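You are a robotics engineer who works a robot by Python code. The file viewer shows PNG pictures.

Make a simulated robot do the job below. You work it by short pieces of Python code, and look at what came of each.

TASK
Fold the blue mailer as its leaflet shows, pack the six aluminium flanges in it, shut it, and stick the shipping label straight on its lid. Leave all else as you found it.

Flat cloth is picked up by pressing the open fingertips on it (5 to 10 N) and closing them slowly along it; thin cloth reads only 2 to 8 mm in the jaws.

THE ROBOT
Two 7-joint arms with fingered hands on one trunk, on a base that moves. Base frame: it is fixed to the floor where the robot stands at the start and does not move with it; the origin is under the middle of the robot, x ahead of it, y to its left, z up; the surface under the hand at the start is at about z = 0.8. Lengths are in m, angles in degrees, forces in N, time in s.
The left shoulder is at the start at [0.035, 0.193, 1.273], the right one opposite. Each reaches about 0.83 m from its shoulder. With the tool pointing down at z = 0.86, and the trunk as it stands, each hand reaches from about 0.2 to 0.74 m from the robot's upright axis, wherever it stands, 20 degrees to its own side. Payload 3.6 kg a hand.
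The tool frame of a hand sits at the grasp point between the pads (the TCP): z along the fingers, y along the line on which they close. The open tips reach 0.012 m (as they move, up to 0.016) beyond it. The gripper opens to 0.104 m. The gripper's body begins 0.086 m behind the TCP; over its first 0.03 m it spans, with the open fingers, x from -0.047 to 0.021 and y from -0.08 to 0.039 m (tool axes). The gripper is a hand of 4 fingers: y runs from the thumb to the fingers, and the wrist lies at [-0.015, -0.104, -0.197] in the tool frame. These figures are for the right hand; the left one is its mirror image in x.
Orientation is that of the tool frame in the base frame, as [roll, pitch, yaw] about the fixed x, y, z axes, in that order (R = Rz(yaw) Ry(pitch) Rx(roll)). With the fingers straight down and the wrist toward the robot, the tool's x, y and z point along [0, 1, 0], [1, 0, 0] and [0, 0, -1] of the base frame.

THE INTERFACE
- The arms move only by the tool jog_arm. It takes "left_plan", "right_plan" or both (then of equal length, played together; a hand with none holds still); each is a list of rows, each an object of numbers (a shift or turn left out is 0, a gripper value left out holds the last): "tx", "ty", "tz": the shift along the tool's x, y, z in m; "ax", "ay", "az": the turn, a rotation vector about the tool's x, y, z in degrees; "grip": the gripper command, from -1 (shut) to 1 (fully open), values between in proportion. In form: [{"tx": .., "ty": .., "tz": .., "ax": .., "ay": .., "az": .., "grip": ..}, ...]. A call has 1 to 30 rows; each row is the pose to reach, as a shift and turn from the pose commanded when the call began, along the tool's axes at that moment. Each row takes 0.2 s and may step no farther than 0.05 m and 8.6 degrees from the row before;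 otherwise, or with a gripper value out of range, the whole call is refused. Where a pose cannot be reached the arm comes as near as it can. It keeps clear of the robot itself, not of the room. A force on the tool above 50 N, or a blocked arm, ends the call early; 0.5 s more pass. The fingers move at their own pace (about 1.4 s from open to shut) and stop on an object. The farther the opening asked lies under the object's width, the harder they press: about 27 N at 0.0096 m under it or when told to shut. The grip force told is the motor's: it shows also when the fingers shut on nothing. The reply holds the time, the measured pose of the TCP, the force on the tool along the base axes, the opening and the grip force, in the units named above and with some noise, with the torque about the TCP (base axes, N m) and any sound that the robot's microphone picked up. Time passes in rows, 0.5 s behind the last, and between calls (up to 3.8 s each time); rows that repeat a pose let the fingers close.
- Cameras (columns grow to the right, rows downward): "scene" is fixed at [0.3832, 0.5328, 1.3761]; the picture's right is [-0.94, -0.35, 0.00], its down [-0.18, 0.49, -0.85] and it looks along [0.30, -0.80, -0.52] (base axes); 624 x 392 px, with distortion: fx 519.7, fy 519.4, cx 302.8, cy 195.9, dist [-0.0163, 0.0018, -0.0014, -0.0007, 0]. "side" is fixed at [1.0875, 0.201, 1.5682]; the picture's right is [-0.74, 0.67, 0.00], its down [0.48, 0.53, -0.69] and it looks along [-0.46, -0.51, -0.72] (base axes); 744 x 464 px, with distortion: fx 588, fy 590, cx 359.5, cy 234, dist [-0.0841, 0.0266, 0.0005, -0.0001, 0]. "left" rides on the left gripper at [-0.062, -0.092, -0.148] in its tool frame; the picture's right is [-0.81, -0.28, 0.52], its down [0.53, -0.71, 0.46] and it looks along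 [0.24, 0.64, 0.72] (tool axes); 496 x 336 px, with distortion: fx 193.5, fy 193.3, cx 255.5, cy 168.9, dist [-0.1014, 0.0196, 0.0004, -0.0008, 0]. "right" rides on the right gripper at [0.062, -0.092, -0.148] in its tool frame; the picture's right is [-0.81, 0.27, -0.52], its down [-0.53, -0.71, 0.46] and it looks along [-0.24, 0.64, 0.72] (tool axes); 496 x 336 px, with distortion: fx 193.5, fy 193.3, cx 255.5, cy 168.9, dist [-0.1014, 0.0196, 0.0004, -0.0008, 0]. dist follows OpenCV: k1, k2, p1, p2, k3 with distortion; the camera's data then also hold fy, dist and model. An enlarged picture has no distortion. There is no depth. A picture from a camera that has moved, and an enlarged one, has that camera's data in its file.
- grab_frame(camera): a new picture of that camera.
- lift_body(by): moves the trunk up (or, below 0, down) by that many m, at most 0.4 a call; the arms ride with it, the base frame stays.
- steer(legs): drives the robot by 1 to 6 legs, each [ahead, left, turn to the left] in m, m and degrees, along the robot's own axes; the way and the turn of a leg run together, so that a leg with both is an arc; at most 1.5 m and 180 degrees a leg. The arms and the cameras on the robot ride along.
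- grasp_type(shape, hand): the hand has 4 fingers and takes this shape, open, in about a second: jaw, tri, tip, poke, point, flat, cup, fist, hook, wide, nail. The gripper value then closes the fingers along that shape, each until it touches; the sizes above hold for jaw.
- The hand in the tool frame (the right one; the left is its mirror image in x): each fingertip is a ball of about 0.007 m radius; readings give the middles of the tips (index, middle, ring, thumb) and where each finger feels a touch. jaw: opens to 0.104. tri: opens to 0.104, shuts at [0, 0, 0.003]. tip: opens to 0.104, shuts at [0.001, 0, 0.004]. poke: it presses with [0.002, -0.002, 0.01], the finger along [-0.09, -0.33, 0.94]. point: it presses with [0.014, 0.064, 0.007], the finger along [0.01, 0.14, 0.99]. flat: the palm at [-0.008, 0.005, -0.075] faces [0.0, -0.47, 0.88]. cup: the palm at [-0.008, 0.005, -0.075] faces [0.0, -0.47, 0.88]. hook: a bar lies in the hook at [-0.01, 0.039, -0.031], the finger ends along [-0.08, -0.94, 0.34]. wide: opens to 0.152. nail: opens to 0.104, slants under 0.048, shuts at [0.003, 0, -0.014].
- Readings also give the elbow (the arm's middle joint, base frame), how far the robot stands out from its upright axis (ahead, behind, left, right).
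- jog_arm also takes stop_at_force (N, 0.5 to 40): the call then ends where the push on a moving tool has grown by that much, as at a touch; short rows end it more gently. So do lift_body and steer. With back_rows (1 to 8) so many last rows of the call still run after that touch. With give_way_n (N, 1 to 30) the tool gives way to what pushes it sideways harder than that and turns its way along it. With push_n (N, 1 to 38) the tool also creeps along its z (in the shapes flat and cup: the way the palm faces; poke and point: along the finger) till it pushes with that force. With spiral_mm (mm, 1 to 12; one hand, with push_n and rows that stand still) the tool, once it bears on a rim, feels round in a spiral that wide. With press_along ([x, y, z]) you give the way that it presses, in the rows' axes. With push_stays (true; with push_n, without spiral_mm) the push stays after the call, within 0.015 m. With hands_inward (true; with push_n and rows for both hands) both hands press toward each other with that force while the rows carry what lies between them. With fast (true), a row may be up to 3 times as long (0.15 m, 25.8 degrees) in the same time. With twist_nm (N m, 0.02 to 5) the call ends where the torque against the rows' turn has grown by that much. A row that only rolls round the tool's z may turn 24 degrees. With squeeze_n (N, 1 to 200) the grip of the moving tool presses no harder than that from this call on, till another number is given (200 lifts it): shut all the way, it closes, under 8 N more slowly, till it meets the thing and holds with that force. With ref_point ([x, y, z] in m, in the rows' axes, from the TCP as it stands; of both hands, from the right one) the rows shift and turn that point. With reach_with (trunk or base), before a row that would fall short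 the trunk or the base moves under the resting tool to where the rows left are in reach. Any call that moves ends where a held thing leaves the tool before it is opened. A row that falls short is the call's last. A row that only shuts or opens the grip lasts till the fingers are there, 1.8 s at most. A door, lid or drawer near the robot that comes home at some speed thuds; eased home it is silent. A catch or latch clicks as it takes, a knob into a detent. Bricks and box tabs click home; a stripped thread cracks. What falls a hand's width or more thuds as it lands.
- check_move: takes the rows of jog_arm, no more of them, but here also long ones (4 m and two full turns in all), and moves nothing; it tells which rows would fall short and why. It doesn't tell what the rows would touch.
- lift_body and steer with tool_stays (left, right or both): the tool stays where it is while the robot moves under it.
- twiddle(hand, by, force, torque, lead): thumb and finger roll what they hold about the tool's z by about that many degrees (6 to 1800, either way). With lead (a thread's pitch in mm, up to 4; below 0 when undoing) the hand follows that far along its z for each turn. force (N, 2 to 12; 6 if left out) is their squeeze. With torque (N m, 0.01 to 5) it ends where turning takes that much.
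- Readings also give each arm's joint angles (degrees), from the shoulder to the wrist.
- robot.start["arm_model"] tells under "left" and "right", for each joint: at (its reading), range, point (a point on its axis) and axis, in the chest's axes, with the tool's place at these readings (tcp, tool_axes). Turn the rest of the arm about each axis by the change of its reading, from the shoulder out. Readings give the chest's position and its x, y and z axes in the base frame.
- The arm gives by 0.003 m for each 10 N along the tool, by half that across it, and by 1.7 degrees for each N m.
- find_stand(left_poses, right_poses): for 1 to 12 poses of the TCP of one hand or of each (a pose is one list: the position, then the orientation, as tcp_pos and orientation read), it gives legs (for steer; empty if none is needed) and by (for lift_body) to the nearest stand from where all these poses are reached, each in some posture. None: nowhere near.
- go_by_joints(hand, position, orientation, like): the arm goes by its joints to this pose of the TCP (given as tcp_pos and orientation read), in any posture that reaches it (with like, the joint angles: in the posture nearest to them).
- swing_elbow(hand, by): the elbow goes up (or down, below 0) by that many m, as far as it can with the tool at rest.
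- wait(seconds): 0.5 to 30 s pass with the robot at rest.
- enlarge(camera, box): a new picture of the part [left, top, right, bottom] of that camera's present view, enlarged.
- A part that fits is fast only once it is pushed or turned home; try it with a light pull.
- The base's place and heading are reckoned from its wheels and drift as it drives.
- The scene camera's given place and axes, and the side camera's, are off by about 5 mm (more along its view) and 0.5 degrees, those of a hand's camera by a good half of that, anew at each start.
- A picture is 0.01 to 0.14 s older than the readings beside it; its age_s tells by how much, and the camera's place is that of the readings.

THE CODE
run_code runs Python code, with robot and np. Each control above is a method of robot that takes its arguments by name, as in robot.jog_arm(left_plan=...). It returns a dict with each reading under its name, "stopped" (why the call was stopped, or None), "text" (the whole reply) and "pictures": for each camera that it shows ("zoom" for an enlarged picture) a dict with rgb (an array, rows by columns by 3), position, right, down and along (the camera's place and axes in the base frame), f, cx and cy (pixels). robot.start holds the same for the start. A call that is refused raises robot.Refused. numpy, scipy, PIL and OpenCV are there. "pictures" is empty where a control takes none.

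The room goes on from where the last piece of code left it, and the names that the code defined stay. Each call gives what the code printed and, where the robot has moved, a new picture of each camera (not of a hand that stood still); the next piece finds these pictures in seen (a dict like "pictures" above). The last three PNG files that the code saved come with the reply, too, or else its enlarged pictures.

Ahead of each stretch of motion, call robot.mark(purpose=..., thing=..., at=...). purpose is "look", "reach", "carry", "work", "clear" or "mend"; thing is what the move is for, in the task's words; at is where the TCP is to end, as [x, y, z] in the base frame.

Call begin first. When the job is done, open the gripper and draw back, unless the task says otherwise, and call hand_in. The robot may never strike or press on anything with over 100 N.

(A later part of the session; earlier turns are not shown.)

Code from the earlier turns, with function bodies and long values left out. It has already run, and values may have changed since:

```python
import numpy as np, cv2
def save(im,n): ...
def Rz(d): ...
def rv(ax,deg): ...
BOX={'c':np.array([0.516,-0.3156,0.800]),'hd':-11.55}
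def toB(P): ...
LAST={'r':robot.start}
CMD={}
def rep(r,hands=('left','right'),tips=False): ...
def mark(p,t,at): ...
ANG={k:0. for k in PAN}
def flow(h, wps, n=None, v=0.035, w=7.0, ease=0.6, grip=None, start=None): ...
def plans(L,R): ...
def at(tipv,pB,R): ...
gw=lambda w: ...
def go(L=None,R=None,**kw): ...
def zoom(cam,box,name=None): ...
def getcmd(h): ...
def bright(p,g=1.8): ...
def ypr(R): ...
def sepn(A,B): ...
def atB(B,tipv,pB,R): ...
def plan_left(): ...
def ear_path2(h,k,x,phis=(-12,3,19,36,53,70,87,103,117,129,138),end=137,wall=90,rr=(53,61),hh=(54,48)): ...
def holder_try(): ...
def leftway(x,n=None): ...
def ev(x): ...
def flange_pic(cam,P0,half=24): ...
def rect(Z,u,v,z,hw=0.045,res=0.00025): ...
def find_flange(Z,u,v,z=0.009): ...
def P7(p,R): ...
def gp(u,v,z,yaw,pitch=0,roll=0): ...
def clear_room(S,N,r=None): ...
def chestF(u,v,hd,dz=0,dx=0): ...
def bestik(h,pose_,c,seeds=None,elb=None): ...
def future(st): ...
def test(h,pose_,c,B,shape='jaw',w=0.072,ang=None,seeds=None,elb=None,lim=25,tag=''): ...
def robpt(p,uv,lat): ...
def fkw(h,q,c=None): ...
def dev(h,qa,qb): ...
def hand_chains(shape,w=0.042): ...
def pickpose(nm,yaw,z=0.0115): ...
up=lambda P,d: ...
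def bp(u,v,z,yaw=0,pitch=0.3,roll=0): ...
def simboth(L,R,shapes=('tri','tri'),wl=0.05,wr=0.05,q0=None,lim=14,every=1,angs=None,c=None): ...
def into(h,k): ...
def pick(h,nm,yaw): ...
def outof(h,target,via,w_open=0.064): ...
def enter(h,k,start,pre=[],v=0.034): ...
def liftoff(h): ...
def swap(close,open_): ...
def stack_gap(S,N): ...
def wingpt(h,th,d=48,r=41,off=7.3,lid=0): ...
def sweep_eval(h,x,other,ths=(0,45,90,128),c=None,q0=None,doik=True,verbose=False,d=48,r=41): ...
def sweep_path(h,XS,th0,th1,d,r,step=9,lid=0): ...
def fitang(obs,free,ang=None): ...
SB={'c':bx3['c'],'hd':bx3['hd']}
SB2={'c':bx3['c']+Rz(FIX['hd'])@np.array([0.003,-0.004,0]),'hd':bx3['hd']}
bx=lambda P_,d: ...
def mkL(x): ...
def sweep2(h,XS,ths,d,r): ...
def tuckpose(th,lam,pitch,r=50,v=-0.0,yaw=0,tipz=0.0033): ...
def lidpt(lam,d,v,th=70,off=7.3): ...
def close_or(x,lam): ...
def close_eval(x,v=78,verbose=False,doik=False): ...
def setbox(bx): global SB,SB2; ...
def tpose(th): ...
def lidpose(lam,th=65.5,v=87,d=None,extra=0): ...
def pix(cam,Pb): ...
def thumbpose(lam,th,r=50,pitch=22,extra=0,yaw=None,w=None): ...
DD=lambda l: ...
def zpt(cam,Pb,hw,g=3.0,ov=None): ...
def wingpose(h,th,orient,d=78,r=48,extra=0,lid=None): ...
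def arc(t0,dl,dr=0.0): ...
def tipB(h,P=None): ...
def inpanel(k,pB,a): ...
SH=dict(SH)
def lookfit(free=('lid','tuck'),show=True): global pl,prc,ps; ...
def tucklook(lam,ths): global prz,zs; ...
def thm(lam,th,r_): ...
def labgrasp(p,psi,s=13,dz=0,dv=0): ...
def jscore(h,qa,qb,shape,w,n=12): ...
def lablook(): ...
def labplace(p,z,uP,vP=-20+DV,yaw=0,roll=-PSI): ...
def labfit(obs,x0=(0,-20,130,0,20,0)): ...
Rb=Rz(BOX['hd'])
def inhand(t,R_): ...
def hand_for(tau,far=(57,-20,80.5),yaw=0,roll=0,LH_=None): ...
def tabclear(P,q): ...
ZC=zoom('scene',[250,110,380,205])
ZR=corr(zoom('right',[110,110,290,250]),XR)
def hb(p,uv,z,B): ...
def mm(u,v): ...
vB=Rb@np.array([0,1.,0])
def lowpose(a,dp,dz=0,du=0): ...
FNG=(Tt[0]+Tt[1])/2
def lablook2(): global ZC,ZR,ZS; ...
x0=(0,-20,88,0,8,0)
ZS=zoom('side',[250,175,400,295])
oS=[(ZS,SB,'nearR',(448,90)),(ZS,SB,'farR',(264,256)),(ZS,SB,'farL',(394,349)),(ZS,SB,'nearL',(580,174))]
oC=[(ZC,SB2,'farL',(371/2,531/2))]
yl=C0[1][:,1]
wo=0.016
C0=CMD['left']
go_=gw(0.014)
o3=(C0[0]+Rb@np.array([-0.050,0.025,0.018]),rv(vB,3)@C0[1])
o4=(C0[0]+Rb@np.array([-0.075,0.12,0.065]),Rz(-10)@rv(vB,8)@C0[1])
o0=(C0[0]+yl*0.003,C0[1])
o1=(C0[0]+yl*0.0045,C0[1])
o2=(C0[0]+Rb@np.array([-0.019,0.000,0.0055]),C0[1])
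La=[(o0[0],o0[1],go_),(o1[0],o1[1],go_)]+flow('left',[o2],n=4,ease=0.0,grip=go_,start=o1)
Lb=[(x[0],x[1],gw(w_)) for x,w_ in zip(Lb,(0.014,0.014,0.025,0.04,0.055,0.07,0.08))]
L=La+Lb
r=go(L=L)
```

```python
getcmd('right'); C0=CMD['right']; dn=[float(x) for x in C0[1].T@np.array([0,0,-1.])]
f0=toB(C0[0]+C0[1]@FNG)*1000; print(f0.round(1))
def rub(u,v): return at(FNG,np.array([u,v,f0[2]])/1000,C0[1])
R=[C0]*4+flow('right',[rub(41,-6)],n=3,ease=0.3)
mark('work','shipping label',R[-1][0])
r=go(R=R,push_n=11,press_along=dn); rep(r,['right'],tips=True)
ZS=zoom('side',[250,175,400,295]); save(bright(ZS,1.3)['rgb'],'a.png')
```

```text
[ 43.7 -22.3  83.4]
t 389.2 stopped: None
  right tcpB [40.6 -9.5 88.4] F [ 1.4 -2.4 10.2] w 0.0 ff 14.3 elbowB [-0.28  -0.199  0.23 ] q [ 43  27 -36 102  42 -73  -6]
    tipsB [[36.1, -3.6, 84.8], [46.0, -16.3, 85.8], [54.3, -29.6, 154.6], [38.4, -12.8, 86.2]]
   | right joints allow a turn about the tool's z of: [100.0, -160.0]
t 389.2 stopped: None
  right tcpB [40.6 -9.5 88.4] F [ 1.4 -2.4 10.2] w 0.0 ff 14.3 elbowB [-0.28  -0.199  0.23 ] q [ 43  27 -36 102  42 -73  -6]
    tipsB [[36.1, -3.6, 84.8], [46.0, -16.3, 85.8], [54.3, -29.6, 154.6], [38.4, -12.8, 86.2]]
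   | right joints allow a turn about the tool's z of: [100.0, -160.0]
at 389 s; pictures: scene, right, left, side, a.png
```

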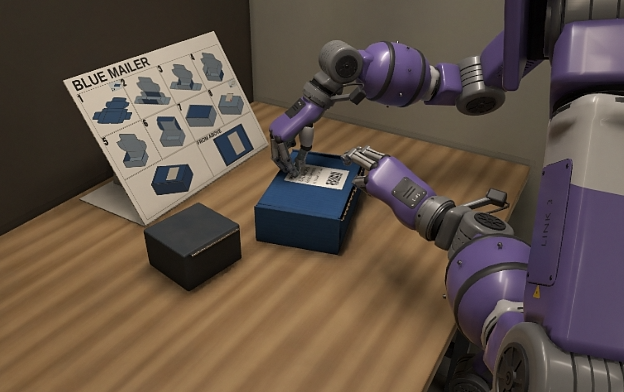

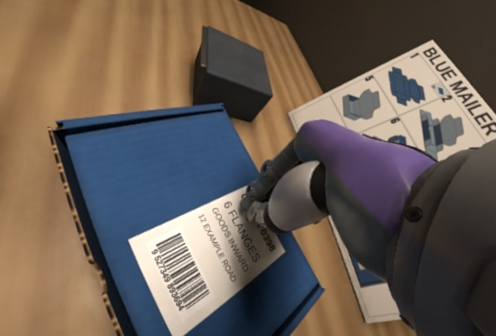

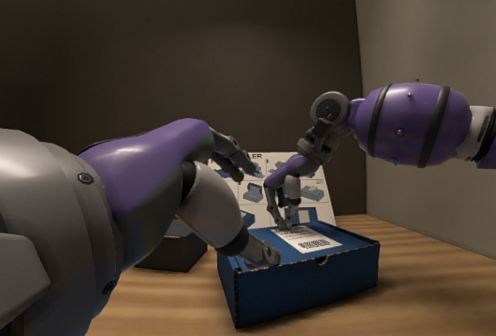

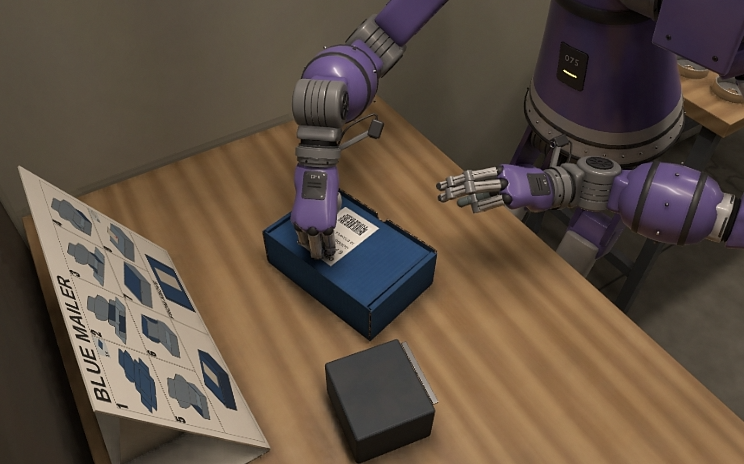

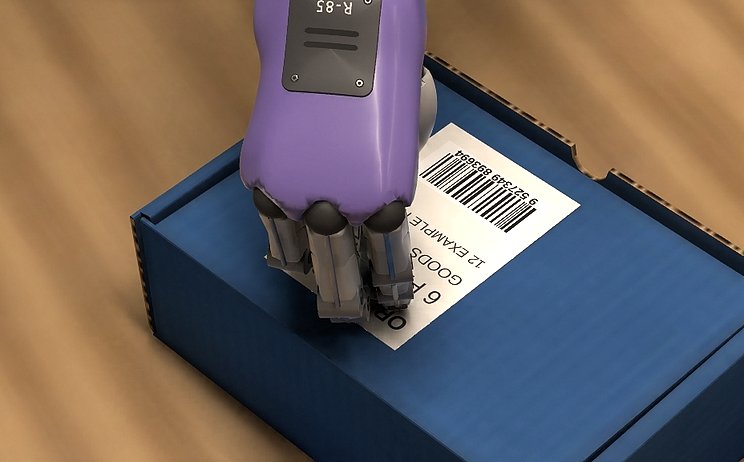

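```python
C0=CMD['right']; dn=[float(x) for x in C0[1].T@np.array([0,0,-1.])]
f0=toB(C0[0]+C0[1]@FNG)*1000; print(f0.round(1))
def rub(u,v): return at(FNG,np.array([u,v,f0[2]+(u-f0[0])*0.038])/1000,C0[1])
R=flow('right',[rub(15,-4),rub(-32,-4),rub(-44,-20),rub(-32,-39),rub(42,-39)],n=17,ease=0.4)
qq=simboth(None,R,shapes=('tri','tri'),wl=0.08,wr=0.0,lim=-5,every=4)
mark('work','shipping label',R[-1][0])
r=go(R=R,push_n=10,press_along=dn); rep(r,['right'],tips=True)
ZS=zoom('side',[250,175,400,295]); save(bright(ZS,1.3)['rgb'],'a.png')
```

```text
[42.2 -8.1 81.6]
0 hh97 L [-123  109  160] [  6  45 -64 128  86  49 -45] e0 elb [-333  476  233]  
        R [33 -8 85] [ 42  28 -36 103  41 -73  -6] e0 elb [ -87 -219  226] 
4 hh95 L [-123  109  160] [  6  45 -64 128  86  49 -45] e0 elb [-333  476  233]  
        R [-11  -4  83] [ 36  31 -35 113  39 -73  -2] e0 elb [-116 -240  220] 
8 hh111 L [-123  109  160] [  6  45 -64 128  86  49 -45] e0 elb [-333  476  233]  
        R [-44 -29  82] [ 30  38 -32 119  41 -71  -2] e0 elb [-143 -274  228] 
12 hh129 L [-123  109  160] [  6  45 -64 128  86  49 -45] e0 elb [-333  476  233]  
        R [ -3 -42  84] [ 36  35 -33 110  45 -71  -6] e0 elb [-116 -260  232] 
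16 hh128 L [-123  109  160] [  6  45 -64 128  86  49 -45] e0 elb [-333  476  233]  
        R [ 40 -40  85] [ 43  31 -34 101  46 -71 -10] e0 elb [ -85 -234  235] 
t 393.0 stopped: None
  right tcpB [ 37.2 -35.2  87. ] F [-4.6  0.  11. ] w 0.0 ff 13.5 elbowB [-0.292 -0.217  0.237] q [ 43  31 -34 101  46 -71  -9]
    tipsB [[32.6, -29.3, 83.4], [42.5, -41.9, 84.4], [51.4, -55.4, 153.1], [34.9, -38.4, 84.8]]
   | right joints allow a turn about the tool's z of: [120.0, -160.0]
t 393.0 stopped: None
  right tcpB [ 37.2 -35.2  87. ] F [-4.6  0.  11. ] w 0.0 ff 13.5 elbowB [-0.292 -0.217  0.237] q [ 43  31 -34 101  46 -71  -9]
    tipsB [[32.6, -29.3, 83.4], [42.5, -41.9, 84.4], [51.4, -55.4, 153.1], [34.9, -38.4, 84.8]]
   | right joints allow a turn about the tool's z of: [120.0, -160.0]
at 393 s; pictures: scene, right, side, a.png
```

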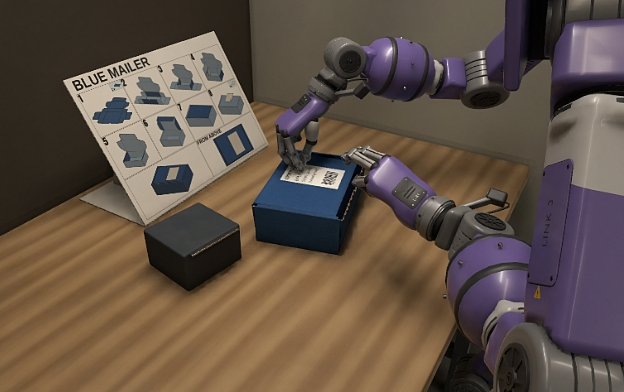

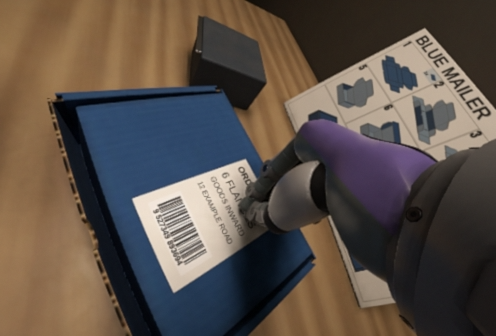

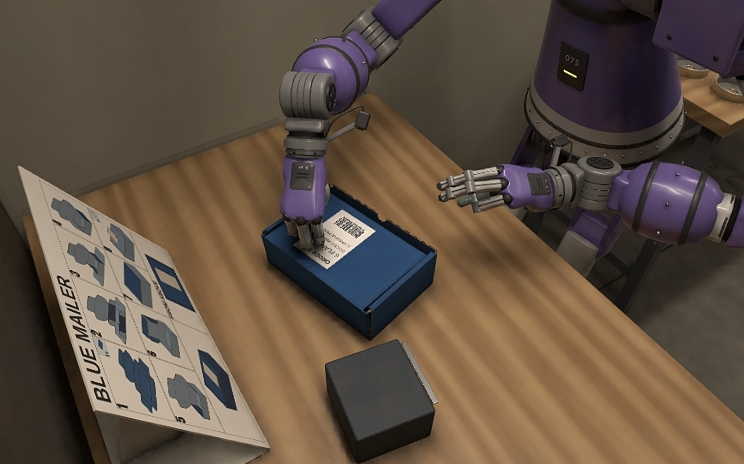

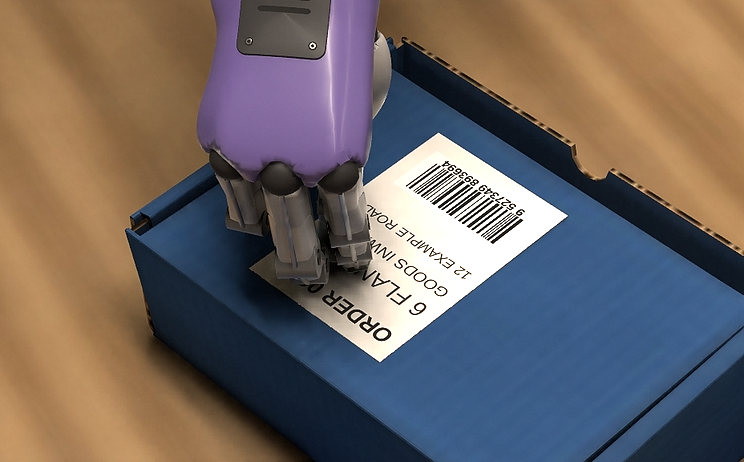

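```python
z_=zoom('side',[335,285,410,345]); save(bright(z_,2.2)['rgb'],'a.png')
z_=zoom('scene',[245,185,365,262]); save(cv2.resize(bright(z_,2.5)['rgb'],None,fx=1.6,fy=1.6,interpolation=cv2.INTER_CUBIC),'b.png')
z_=zoom('right',[35,60,255,200]); save(cv2.resize(bright(z_,2.5)['rgb'],None,fx=2,fy=2,interpolation=cv2.INTER_CUBIC),'c.png')
```

```text
at 393 s; pictures: a.png, b.png, c.png
```

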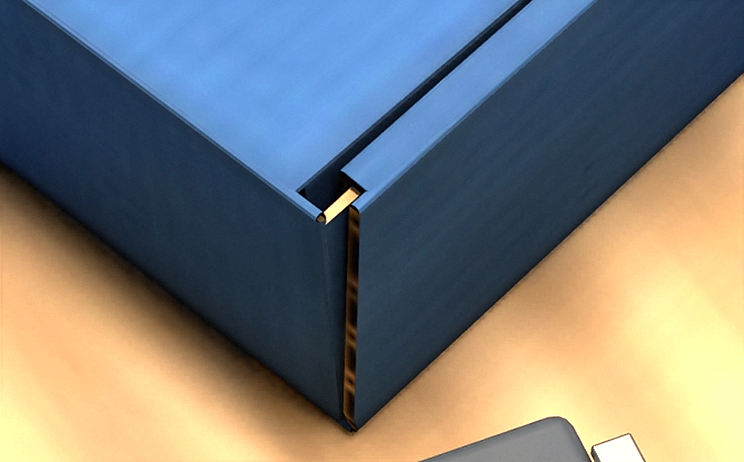

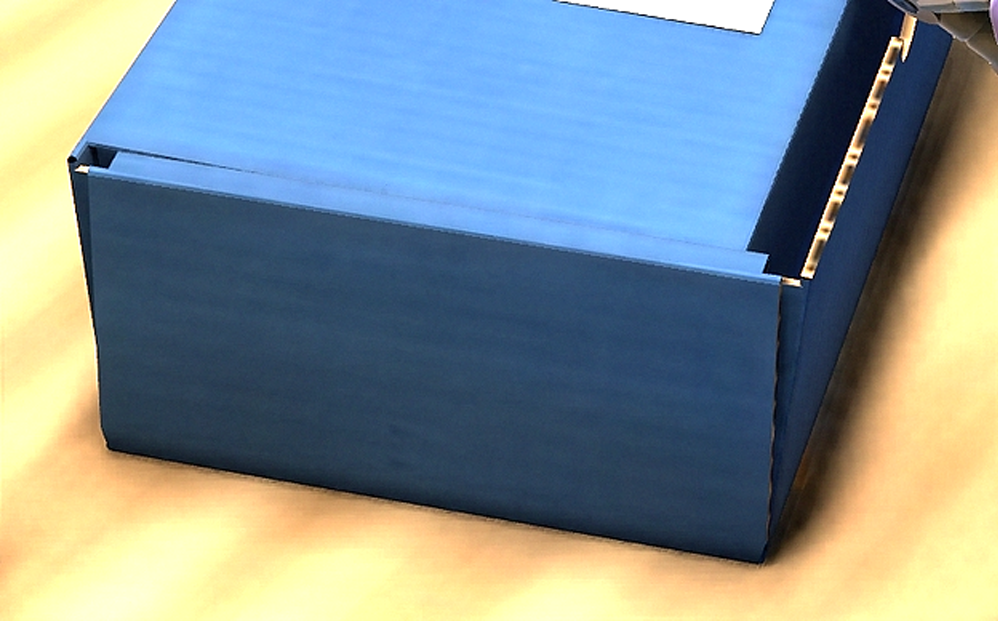

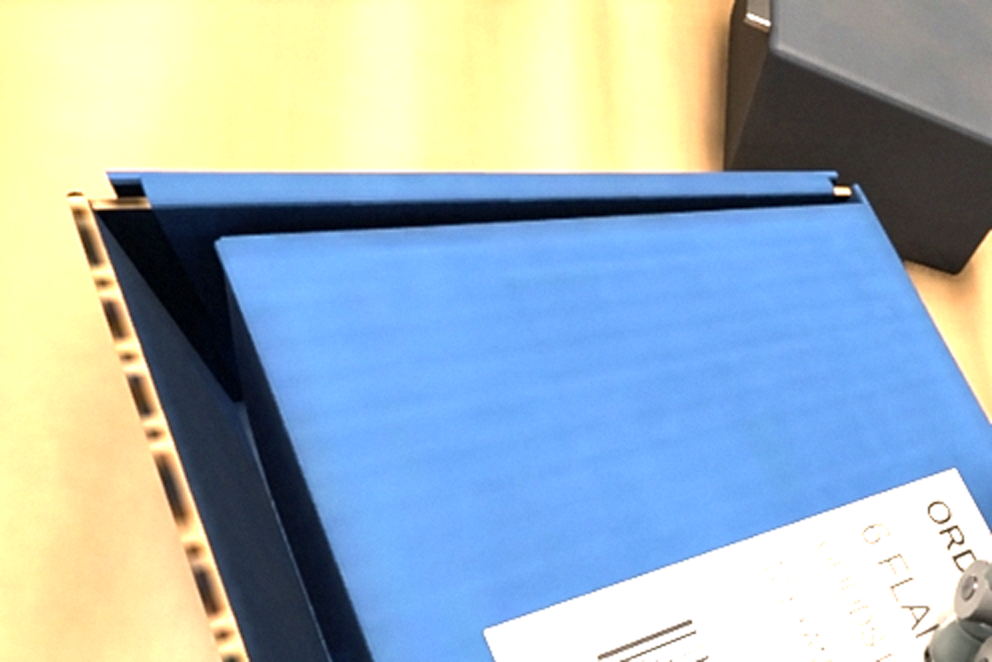

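```python
C0=CMD['right']; dn=[float(x) for x in C0[1].T@np.array([0,0,-1.])]
f0=toB(C0[0]+C0[1]@FNG)*1000; print(f0.round(1))
R=flow('right',[rub(15,-25),rub(-30,-22)],n=8,ease=0.4)
mark('mend','lid of the blue mailer',R[-1][0])
r=go(R=R,push_n=11,press_along=dn); rep(r,['right'],tips=True)
ZS=zoom('side',[250,175,450,345]); save(bright(ZS,1.5)['rgb'],'a.png')
z_=zoom('scene',[245,185,365,262]); save(cv2.resize(bright(z_,2.5)['rgb'],None,fx=1.6,fy=1.6,interpolation=cv2.INTER_CUBIC),'b.png')
```

```text
[ 39.6 -34.2  80. ]
t 395.1 stopped: None
  right tcpB [-28.4 -23.6  87.3] F [ 3.7 -1.2 11.3] w 0.0 ff 14.1 elbowB [-0.342 -0.234  0.23 ] q [ 33  36 -33 116  42 -71  -2]
    tipsB [[-32.4, -16.3, 83.8], [-23.0, -30.3, 84.7], [-15.0, -44.0, 153.5], [-31.5, -25.5, 85.2]]
   | right_touch: [[0.0045, 0.002, 0.0075], -, -, -]
   | right joints allow a turn about the tool's z of: [110.0, -190.0]
t 395.1 stopped: None
  right tcpB [-28.4 -23.6  87.3] F [ 3.7 -1.2 11.3] w 0.0 ff 14.1 elbowB [-0.342 -0.234  0.23 ] q [ 33  36 -33 116  42 -71  -2]
    tipsB [[-32.4, -16.3, 83.8], [-23.0, -30.3, 84.7], [-15.0, -44.0, 153.5], [-31.5, -25.5, 85.2]]
   | right_touch: [[0.0045, 0.002, 0.0075], -, -, -]
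   | right joints allow a turn about the tool's z of: [110.0, -190.0]
at 395 s; pictures: scene, right, side, a.png, b.png
```

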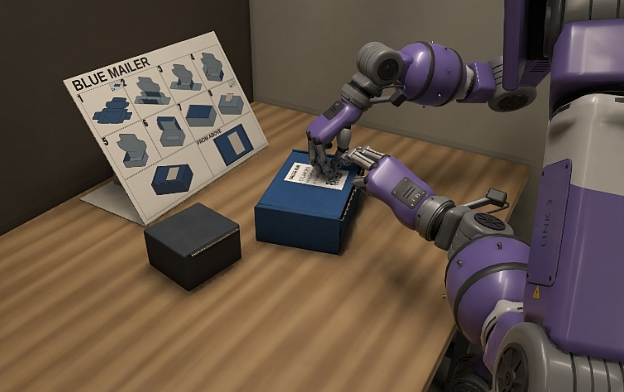

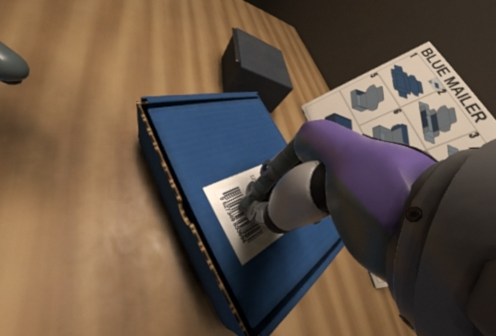

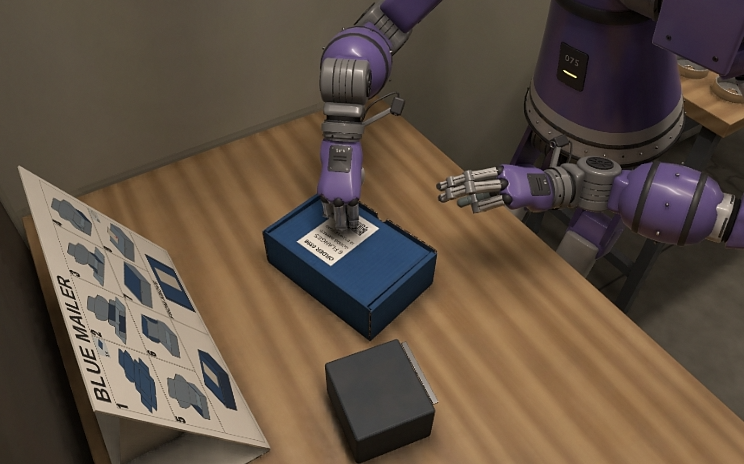

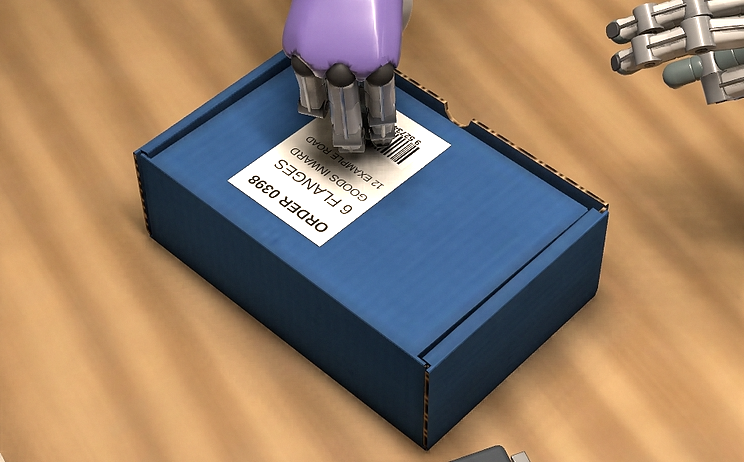

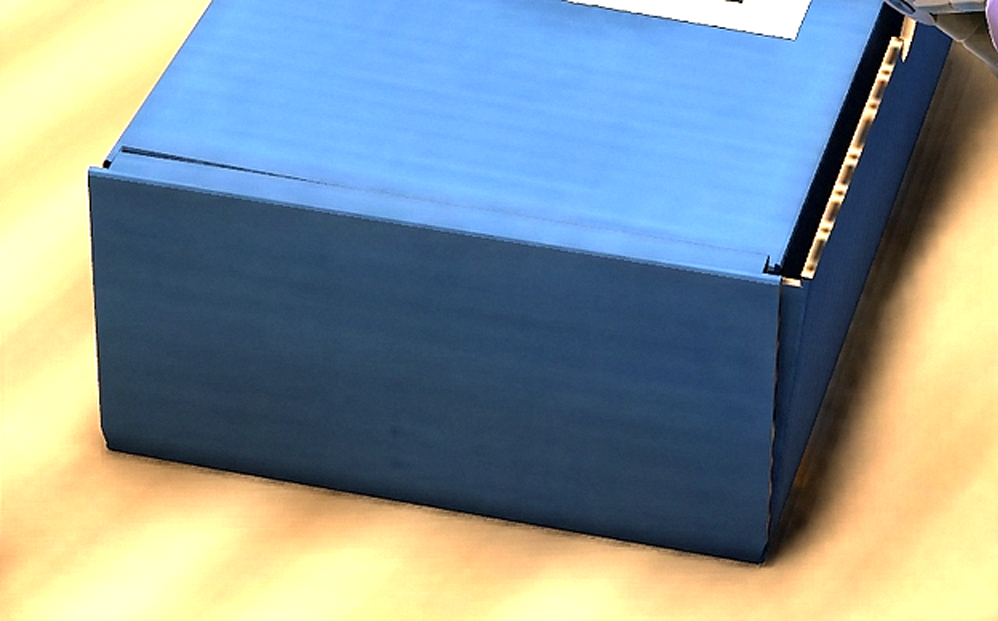

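```python
print(getcmd('left')); TH=np.array(LAST['r']['left_fingertips'][3]); print(TH, ypr(CMD['left'][1]).round(1))
ON=CMD['left'][1]
ANG.update(front=85)
Lw=[at(TH,np.array([-122,72,88])/1000,ON),at(TH,np.array([-99,60,65])/1000,ON)]
L=flow('left',Lw,n=6); Lp=flow('left',[at(TH,np.array([-83,60,65])/1000,ON)],n=6,ease=0,start=Lw[-1])
qq=simboth(L+Lp[2::3],None,shapes=('tri','tri'),wl=0.08,wr=0.0,lim=25)
print(tabclear(Lp[-1],qq['left']))
print(robot.check_move(**plans(L+Lp,None))['text'][:300])
```

```text
[-0.6033  0.4771 -1.2993]
[ 0.0001 -0.0481  0.0029] [  4.   46.2 -48.5]
0 hh104 L [-117  102  154] [  7  43 -64 125  87  48 -45] e0 elb [-329  469  226]  
        R [-29 -23  84] [ 32  36 -33 116  42 -71  -2] e0 elb [-132 -264  228] lid/middle2:-4 lid/index2:-2 lid/thumb3:-0
1 hh89 L [-109   92  144] [  9  40 -64 122  87  47 -44] e0 elb [-322  459  218]  
        R [-29 -23  84] [ 32  36 -33 116  42 -71  -2] e0 elb [-132 -264  228] lid/middle2:-4 lid/index2:-2 lid/thumb3:-0
2 hh74 L [-97  81 132] [ 11  38 -64 118  87  46 -43] e0 elb [-313  448  210]  
        R [-29 -23  84] [ 32  36 -33 116  42 -71  -2] e0 elb [-132 -264  228] lid/middle2:-4 lid/index2:-2 lid/thumb3:-0
3 hh61 L [-85  73 119] [ 13  36 -64 114  86  45 -41] e0 elb [-304  439  203]  
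        R [-29 -23  84] [ 32  36 -33 116  42 -71  -2] e0 elb [-132 -264  228] lid/middle2:-4 lid/index2:-2 lid/thumb3:-0
4 hh53 L [-75  67 108] [ 15  34 -65 111  86  45 -39] e0 elb [-295  432  199] front/thumb3:14 front/thumb2:23 tuck/thumb3:25 
        R [-29 -23  84] [ 32  36 -33 116  42 -71  -2] e0 elb [-132 -264  228] lid/middle2:-4 lid/index2:-2 lid/thumb3:-0
5 hh47 L [-67  64 101] [ 16  33 -65 108  85  45 -37] e0 elb [-290  428  196] front/thumb3:7 front/thumb2:14 tuck/thumb3:18 
        R [-29 -23  84] [ 32  36 -33 116  42 -71  -2] e0 elb [-132 -264  228] lid/middle2:-4 lid/index2:-2 lid/thumb3:-0
6 hh43 L [-59  64 101] [ 16  33 -64 108  86  44 -37] e0 elb [-285  428  196] front/thumb3:-1 front/thumb2:6 tuck/thumb3:10 
        R [-29 -23  84] [ 32  36 -33 116  42 -71  -2] e0 elb [-132 -264  228] lid/middle2:-4 lid/index2:-2 lid/thumb3:-0
7 hh40 L [-51  64 101] [ 17  33 -64 107  86  43 -36] e0 elb [-281  428  196] front/thumb3:-7 front/thumb2:-1 tuck/thumb3:2 
        R [-29 -23  84] [ 32  36 -33 116  42 -71  -2] e0 elb [-132 -264  228] lid/middle2:-4 lid/index2:-2 lid/thumb3:-0
Traceback (most recent call last):
  File "code299", line 7, in <module>
    print(tabclear(Lp[-1],qq['left']))
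          ~~~~~~~~^^^^^^^^^^^^^^^^^^^
  File "code283", line 10, in tabclear
    S,N=body('left',*P,'tri',0.0,bestik('left',P,ch,[q])[2]); return {g:round(float((toF(S[N==g,:3])[:,2]-S[N==g,3]).min()*1000)) for g in ('wrist','cam','forearm','flange')}
        ~~~~^^^^^^^^^^^^^^^^^^^^^^^^^^^^^^^^^^^^^^^^^^^^^^^^
TypeError: body() takes from 4 to 6 positional arguments but 7 were given
at 395 s; pictures: scene, side
```

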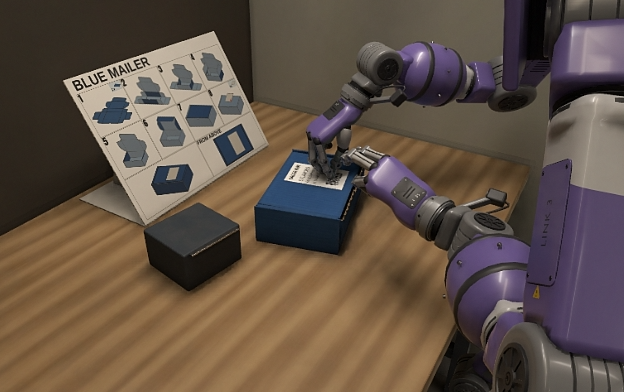

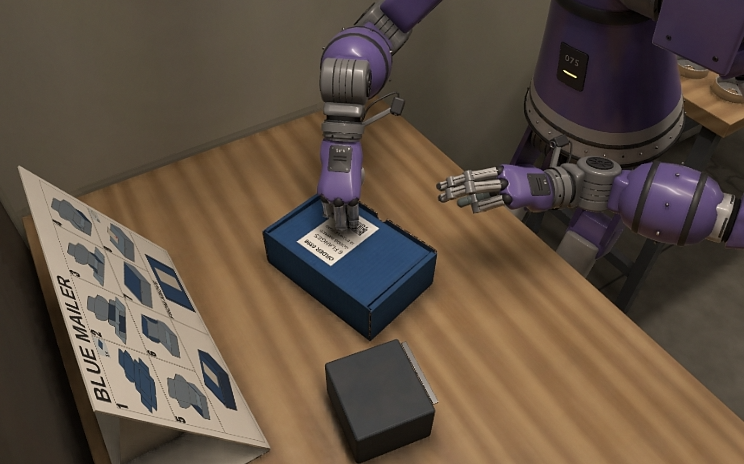

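```python
Lw=[at(TH,np.array([-122,62,88])/1000,ON),at(TH,np.array([-98,46,65])/1000,ON)]
L=flow('left',Lw,n=6); PN=at(TH,np.array([-83,46,65])/1000,ON)
qq=simboth([L[-1],PN],None,shapes=('tri','tri'),wl=0.08,wr=0.0,lim=25); print(tabclear(PN,qq['left']))
mark('reach','front wall of the blue mailer',L[-1][0])
r=go(L=L)
if not r['stopped']:
    mark('work','front wall of the blue mailer',PN[0])
    r=go(L=flow('left',[PN],n=6,ease=0),stop_at_force=5); rep(r,tips=True)
ZS=zoom('side',[250,175,450,345]); save(bright(ZS,1.5)['rgb'],'a.png')
z_=zoom('scene',[245,185,365,262]); save(cv2.resize(bright(z_,2.5)['rgb'],None,fx=1.6,fy=1.6,interpolation=cv2.INTER_CUBIC),'b.png')
z_=zoom('right',[95,70,315,290]); save(cv2.resize(bright(z_,2.2)['rgb'],None,fx=2,fy=2,interpolation=cv2.INTER_CUBIC),'c.png')
```

```text
0 hh34 L [-66  50 101] [ 16  31 -65 107  86  44 -39] e0 elb [-286  417  190] front/thumb3:6 front/thumb2:13 tuck/thumb3:17 
        R [-29 -23  84] [ 32  36 -33 116  42 -71  -2] e0 elb [-132 -264  228] lid/middle2:-4 lid/index2:-2 lid/thumb3:-0
1 hh27 L [-51  50 101] [ 18  30 -64 106  87  43 -38] e0 elb [-278  417  190] front/thumb3:-7 front/thumb2:-1 tuck/thumb3:2 
        R [-29 -23  84] [ 32  36 -33 116  42 -71  -2] e0 elb [-132 -264  228] lid/middle2:-4 lid/index2:-2 lid/thumb3:-0
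{'wrist': 63, 'cam': 110, 'forearm': 61, 'flange': 77}
t 396.6 stopped: None
  left tcpB [-66.   50.  100.8] F [-0.5 -0.5 -0.4] w 0.0803 ff 0.0 elbowB [-0.313  0.461  0.19 ] q [ 16  31 -65 107  85  44 -38]
    tipsB [[-36.3, 43.5, 137.7], [-27.4, 55.1, 128.8], [-88.2, 107.2, 108.8], [-97.7, 45.7, 64.7]]
   | right_touch: [[0.0048, 0.0013, 0.0073], -, -, -]
   | left joints allow a turn about the tool's z of: [330.0, -50.0]
t 398.3 stopped: None
  left tcpB [-51.1  50.5 102.4] F [-2.8 -0.1 -0.6] w 0.0792 ff 0.0 elbowB [-0.306  0.459  0.189] q [ 18  31 -64 106  87  43 -38]
    tipsB [[-21.2, 44.0, 139.2], [-12.4, 55.6, 130.2], [-73.4, 107.6, 110.7], [-84.8, 45.3, 64.7]]
   | left_touch: [-, -, -, [0.0016, -0.0449, 0.0053]]
   | right_touch: [[0.0045, 0.0022, 0.007], -, -, -]
   | left joints allow a turn about the tool's z of: [330.0, -70.0]
t 398.3 stopped: None
  left tcpB [-51.1  50.5 102.4] F [-2.8 -0.1 -0.6] w 0.0792 ff 0.0 elbowB [-0.306  0.459  0.189] q [ 18  31 -64 106  87  43 -38]
    tipsB [[-21.2, 44.0, 139.2], [-12.4, 55.6, 130.2], [-73.4, 107.6, 110.7], [-84.8, 45.3, 64.7]]
  right tcpB [-28.9 -23.6  87.2] F [ 3.8 -0.1 10.5] w 0.0 ff 14.1 elbowB [-0.343 -0.237  0.227] q [ 33  36 -33 117  42 -72  -2]
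    tipsB [[-33.0, -16.3, 83.7], [-23.5, -30.3, 84.6], [-15.4, -44.1, 153.3], [-32.0, -25.5, 85.1]]
   | left_touch: [-, -, -, [0.0016, -0.0449, 0.0053]]
   | right_touch: [[0.0045, 0.0022, 0.007], -, -, -]
   | left joints allow a turn about the tool's z of: [330.0, -70.0]
at 398 s; pictures: scene, left, side, a.png, b.png, c.png
```

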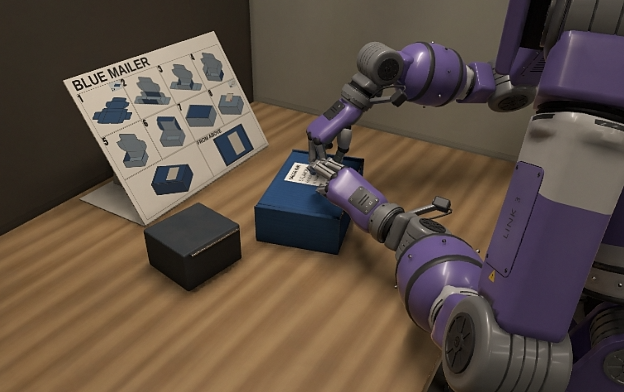

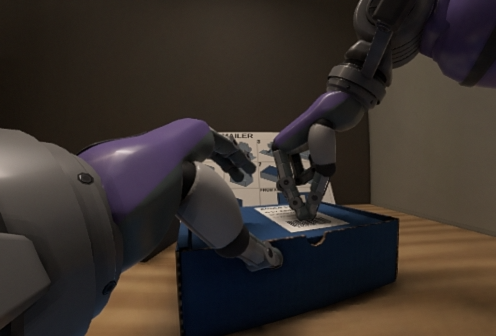

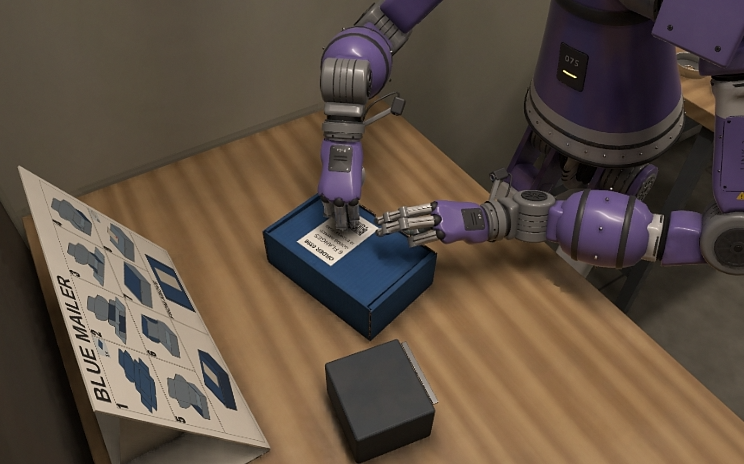

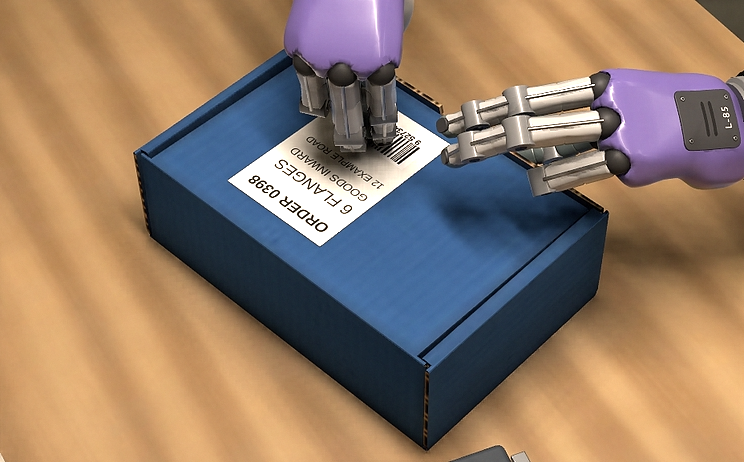

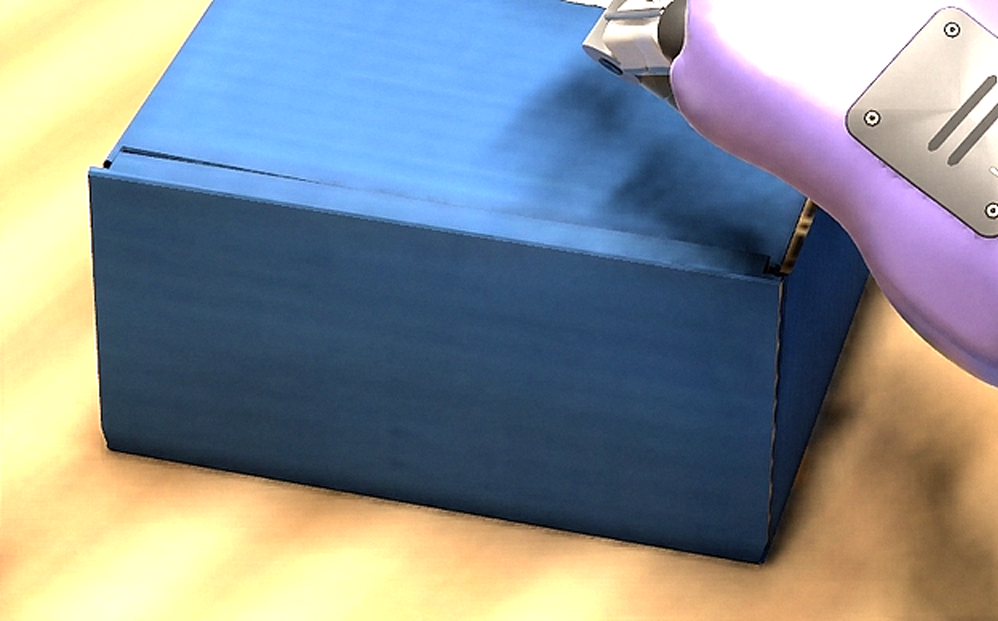

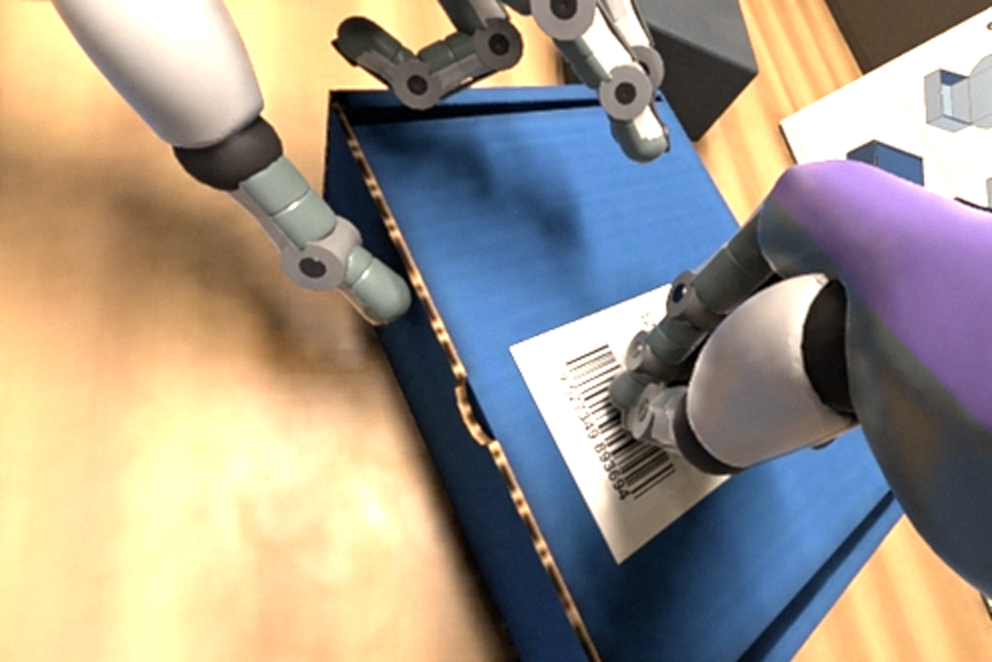

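```python
getcmd('right'); getcmd('left'); CL=CMD['left']; CR=CMD['right']; ANG.update(front=90)
PL=(CL[0]+Rb@np.array([-0.085,0.085,0.075]),Rz(-6)@CL[1]); PR=bp(-0.035,-0.085,0.20,14,2,0)
L=flow('left',[(CL[0]+Rb@np.array([-0.022,0.004,0.003]),CL[1]),PL],n=11,ease=0.8,grip=1)
Rm=flow('right',[up(CR,0.022),PR],n=9,ease=0.8)
R=[CR]*2+[(x[0],x[1],(None if i<2 else 1)) for i,x in enumerate(Rm)]
qq=simboth(L,R,shapes=('tri','tri'),wl=0.1,wr=[0,0,0,0,0.015,0.03,0.045,0.06,0.075,0.09,0.104],lim=25)
```

```text
0 hh30 L [-57  51 102] [ 17  31 -64 107  86  43 -39] e0 elb [-281  417  190] front/thumb3:10 front/thumb2:15 tuck/thumb3:15 
        R [-30 -25  81] [ 32  36 -33 116  42 -71  -2] e0 elb [-134 -266  227] lid/middle2:-6 lid/index2:-5 lid/thumb3:-3
1 hh36 L [-68  53 103] [ 16  31 -64 108  86  44 -39] e0 elb [-288  419  191] front/thumb3:20 spL/ring2:25 
        R [-30 -25  81] [ 32  36 -33 116  42 -71  -2] e0 elb [-134 -266  227] lid/middle2:-6 lid/index2:-5 lid/thumb3:-3
2 hh44 L [-79  56 106] [ 14  32 -65 110  85  45 -39] e0 elb [-294  423  194]  
        R [-30 -25  88] [ 32  37 -33 117  42 -72  -2] e0 elb [-131 -267  229] lid/middle2:1 lid/index2:2 lid/thumb3:4
3 hh55 L [-91  61 110] [ 13  34 -65 112  84  45 -40] e0 elb [-301  431  198]  
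        R [-30 -25 101] [ 33  37 -33 119  43 -74  -1] e0 elb [-127 -268  232] lid/middle2:14 lid/index2:15 lid/thumb3:17
4 hh72 L [-103   70  118] [ 12  37 -66 115  84  45 -40] e0 elb [-308  442  205]  
        R [-30 -27 117] [ 34  37 -31 122  42 -76   3] e0 elb [-126 -268  232] 
5 hh92 L [-114   81  127] [ 11  40 -66 118  84  45 -40] e0 elb [-315  455  214]  
        R [-31 -32 136] [ 34  37 -29 125  40 -79   8] e0 elb [-126 -270  234] 
6 hh117 L [-123   93  139] [  9  43 -66 122  83  46 -40] e0 elb [-321  470  226]  
        R [-31 -41 154] [ 34  38 -27 128  40 -81  12] e0 elb [-125 -275  237] 
7 hh145 L [-130  107  151] [  8  47 -66 126  83  46 -40] e0 elb [-325  486  240]  
        R [-32 -54 171] [ 34  39 -24 130  39 -83  16] e0 elb [-126 -281  242] 
8 hh172 L [-134  120  162] [  7  51 -66 129  83  46 -39] e0 elb [-328  500  254]  
        R [-34 -67 185] [ 33  40 -22 132  40 -85  18] e0 elb [-127 -287  246] 
9 hh192 L [-136  130  171] [  7  54 -65 131  84  46 -38] e0 elb [-329  511  266]  
        R [-34 -79 195] [ 33  42 -20 133  40 -86  20] e0 elb [-128 -293  250] 
10 hh199 L [-136  135  176] [  7  55 -65 133  84  47 -38] e0 elb [-329  517  273]  
        R [-35 -85 200] [ 33  42 -18 133  41 -86  21] e0 elb [-129 -296  252]
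at 398 s; pictures: scene, side
```

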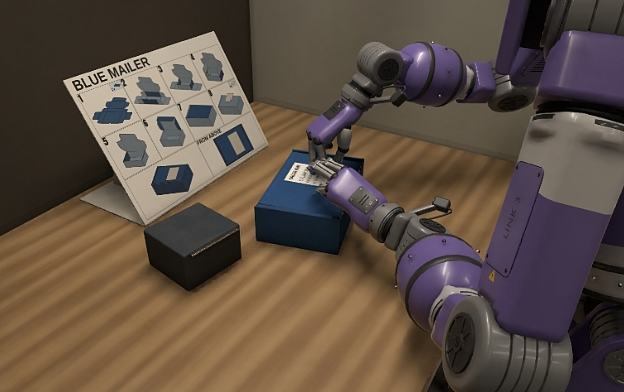

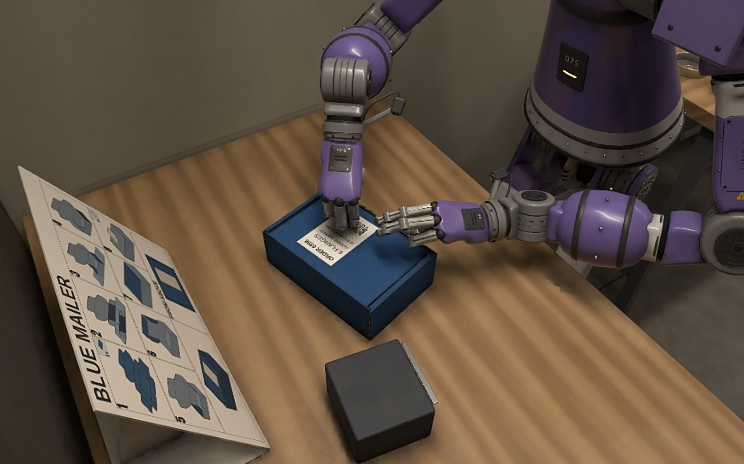

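```python
PR=bp(-0.028,-0.048,0.215,14,2,0)
Rm=flow('right',[up(CR,0.022),PR],n=9,ease=0.8)
R=[CR]*2+[(x[0],x[1],(None if i<1 else 1)) for i,x in enumerate(Rm)]
qq=simboth(L,R,shapes=('tri','tri'),wl=0.1,wr=[0,0,0,0.015,0.03,0.045,0.06,0.075,0.09,0.104,0.104],lim=25,every=5)
mark('clear','blue mailer',PR[0])
r=go(L=L,R=R); SH.update(left=('tri',0.104),right=('tri',0.104))
ZS=zoom('side',[250,175,450,345]); save(bright(ZS,1.5)['rgb'],'a.png')
z_=zoom('scene',[240,135,385,262]); save(cv2.resize(bright(z_,2.0)['rgb'],None,fx=1.6,fy=1.6,interpolation=cv2.INTER_CUBIC),'b.png')
z_=zoom('left',[200,200,420,336]); save(cv2.resize(bright(z_,2.2)['rgb'],None,fx=2,fy=2,interpolation=cv2.INTER_CUBIC),'c.png')
```

```text
0 hh30 L [-57  51 102] [ 17  31 -64 107  86  43 -39] e0 elb [-281  417  190] front/thumb3:10 front/thumb2:15 tuck/thumb3:15 
        R [-30 -25  81] [ 32  36 -33 116  42 -71  -2] e0 elb [-134 -266  227] lid/middle2:-6 lid/index2:-5 lid/thumb3:-3
5 hh91 L [-114   81  127] [ 11  40 -66 118  84  45 -40] e0 elb [-315  455  214]  
        R [-30 -28 138] [ 34  37 -30 125  40 -79   8] e0 elb [-123 -267  233] 
10 hh171 L [-136  135  176] [  7  55 -65 133  84  47 -38] e0 elb [-329  517  273]  
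        R [-28 -48 215] [ 39  36 -24 134  37 -94  24] e0 elb [-101 -263  243] 
t 401.0 stopped: None
  left tcpB [-136.3  134.1  176.4] F [-0.2  0.4  0.3] w 0.1041 ff 0.0 elbowB [-0.325  0.572  0.274] q [  7  55 -66 132  84  47 -37]
    tipsB [[-99.9, 125.1, 222.0], [-89.5, 134.9, 212.7], [-152.6, 193.2, 184.6], [-177.3, 134.2, 131.7]]
  right tcpB [-27.3 -45.8 215. ] F [-0.1 -0.4  0.6] w 0.0975 ff 0.1 elbowB [-0.309 -0.24   0.242] q [ 40  36 -25 134  37 -94  25]
    tipsB [[26.2, -24.1, 211.6], [32.5, -40.2, 211.8], [-29.9, -72.3, 270.2], [-86.0, -61.0, 212.2]]
   | left joints allow a turn about the tool's z of: [140.0, -50.0]
   | right joints allow a turn about the tool's z of: [30.0, -220.0]
at 402 s; pictures: scene, right, left, side, a.png, b.png, c.png
```

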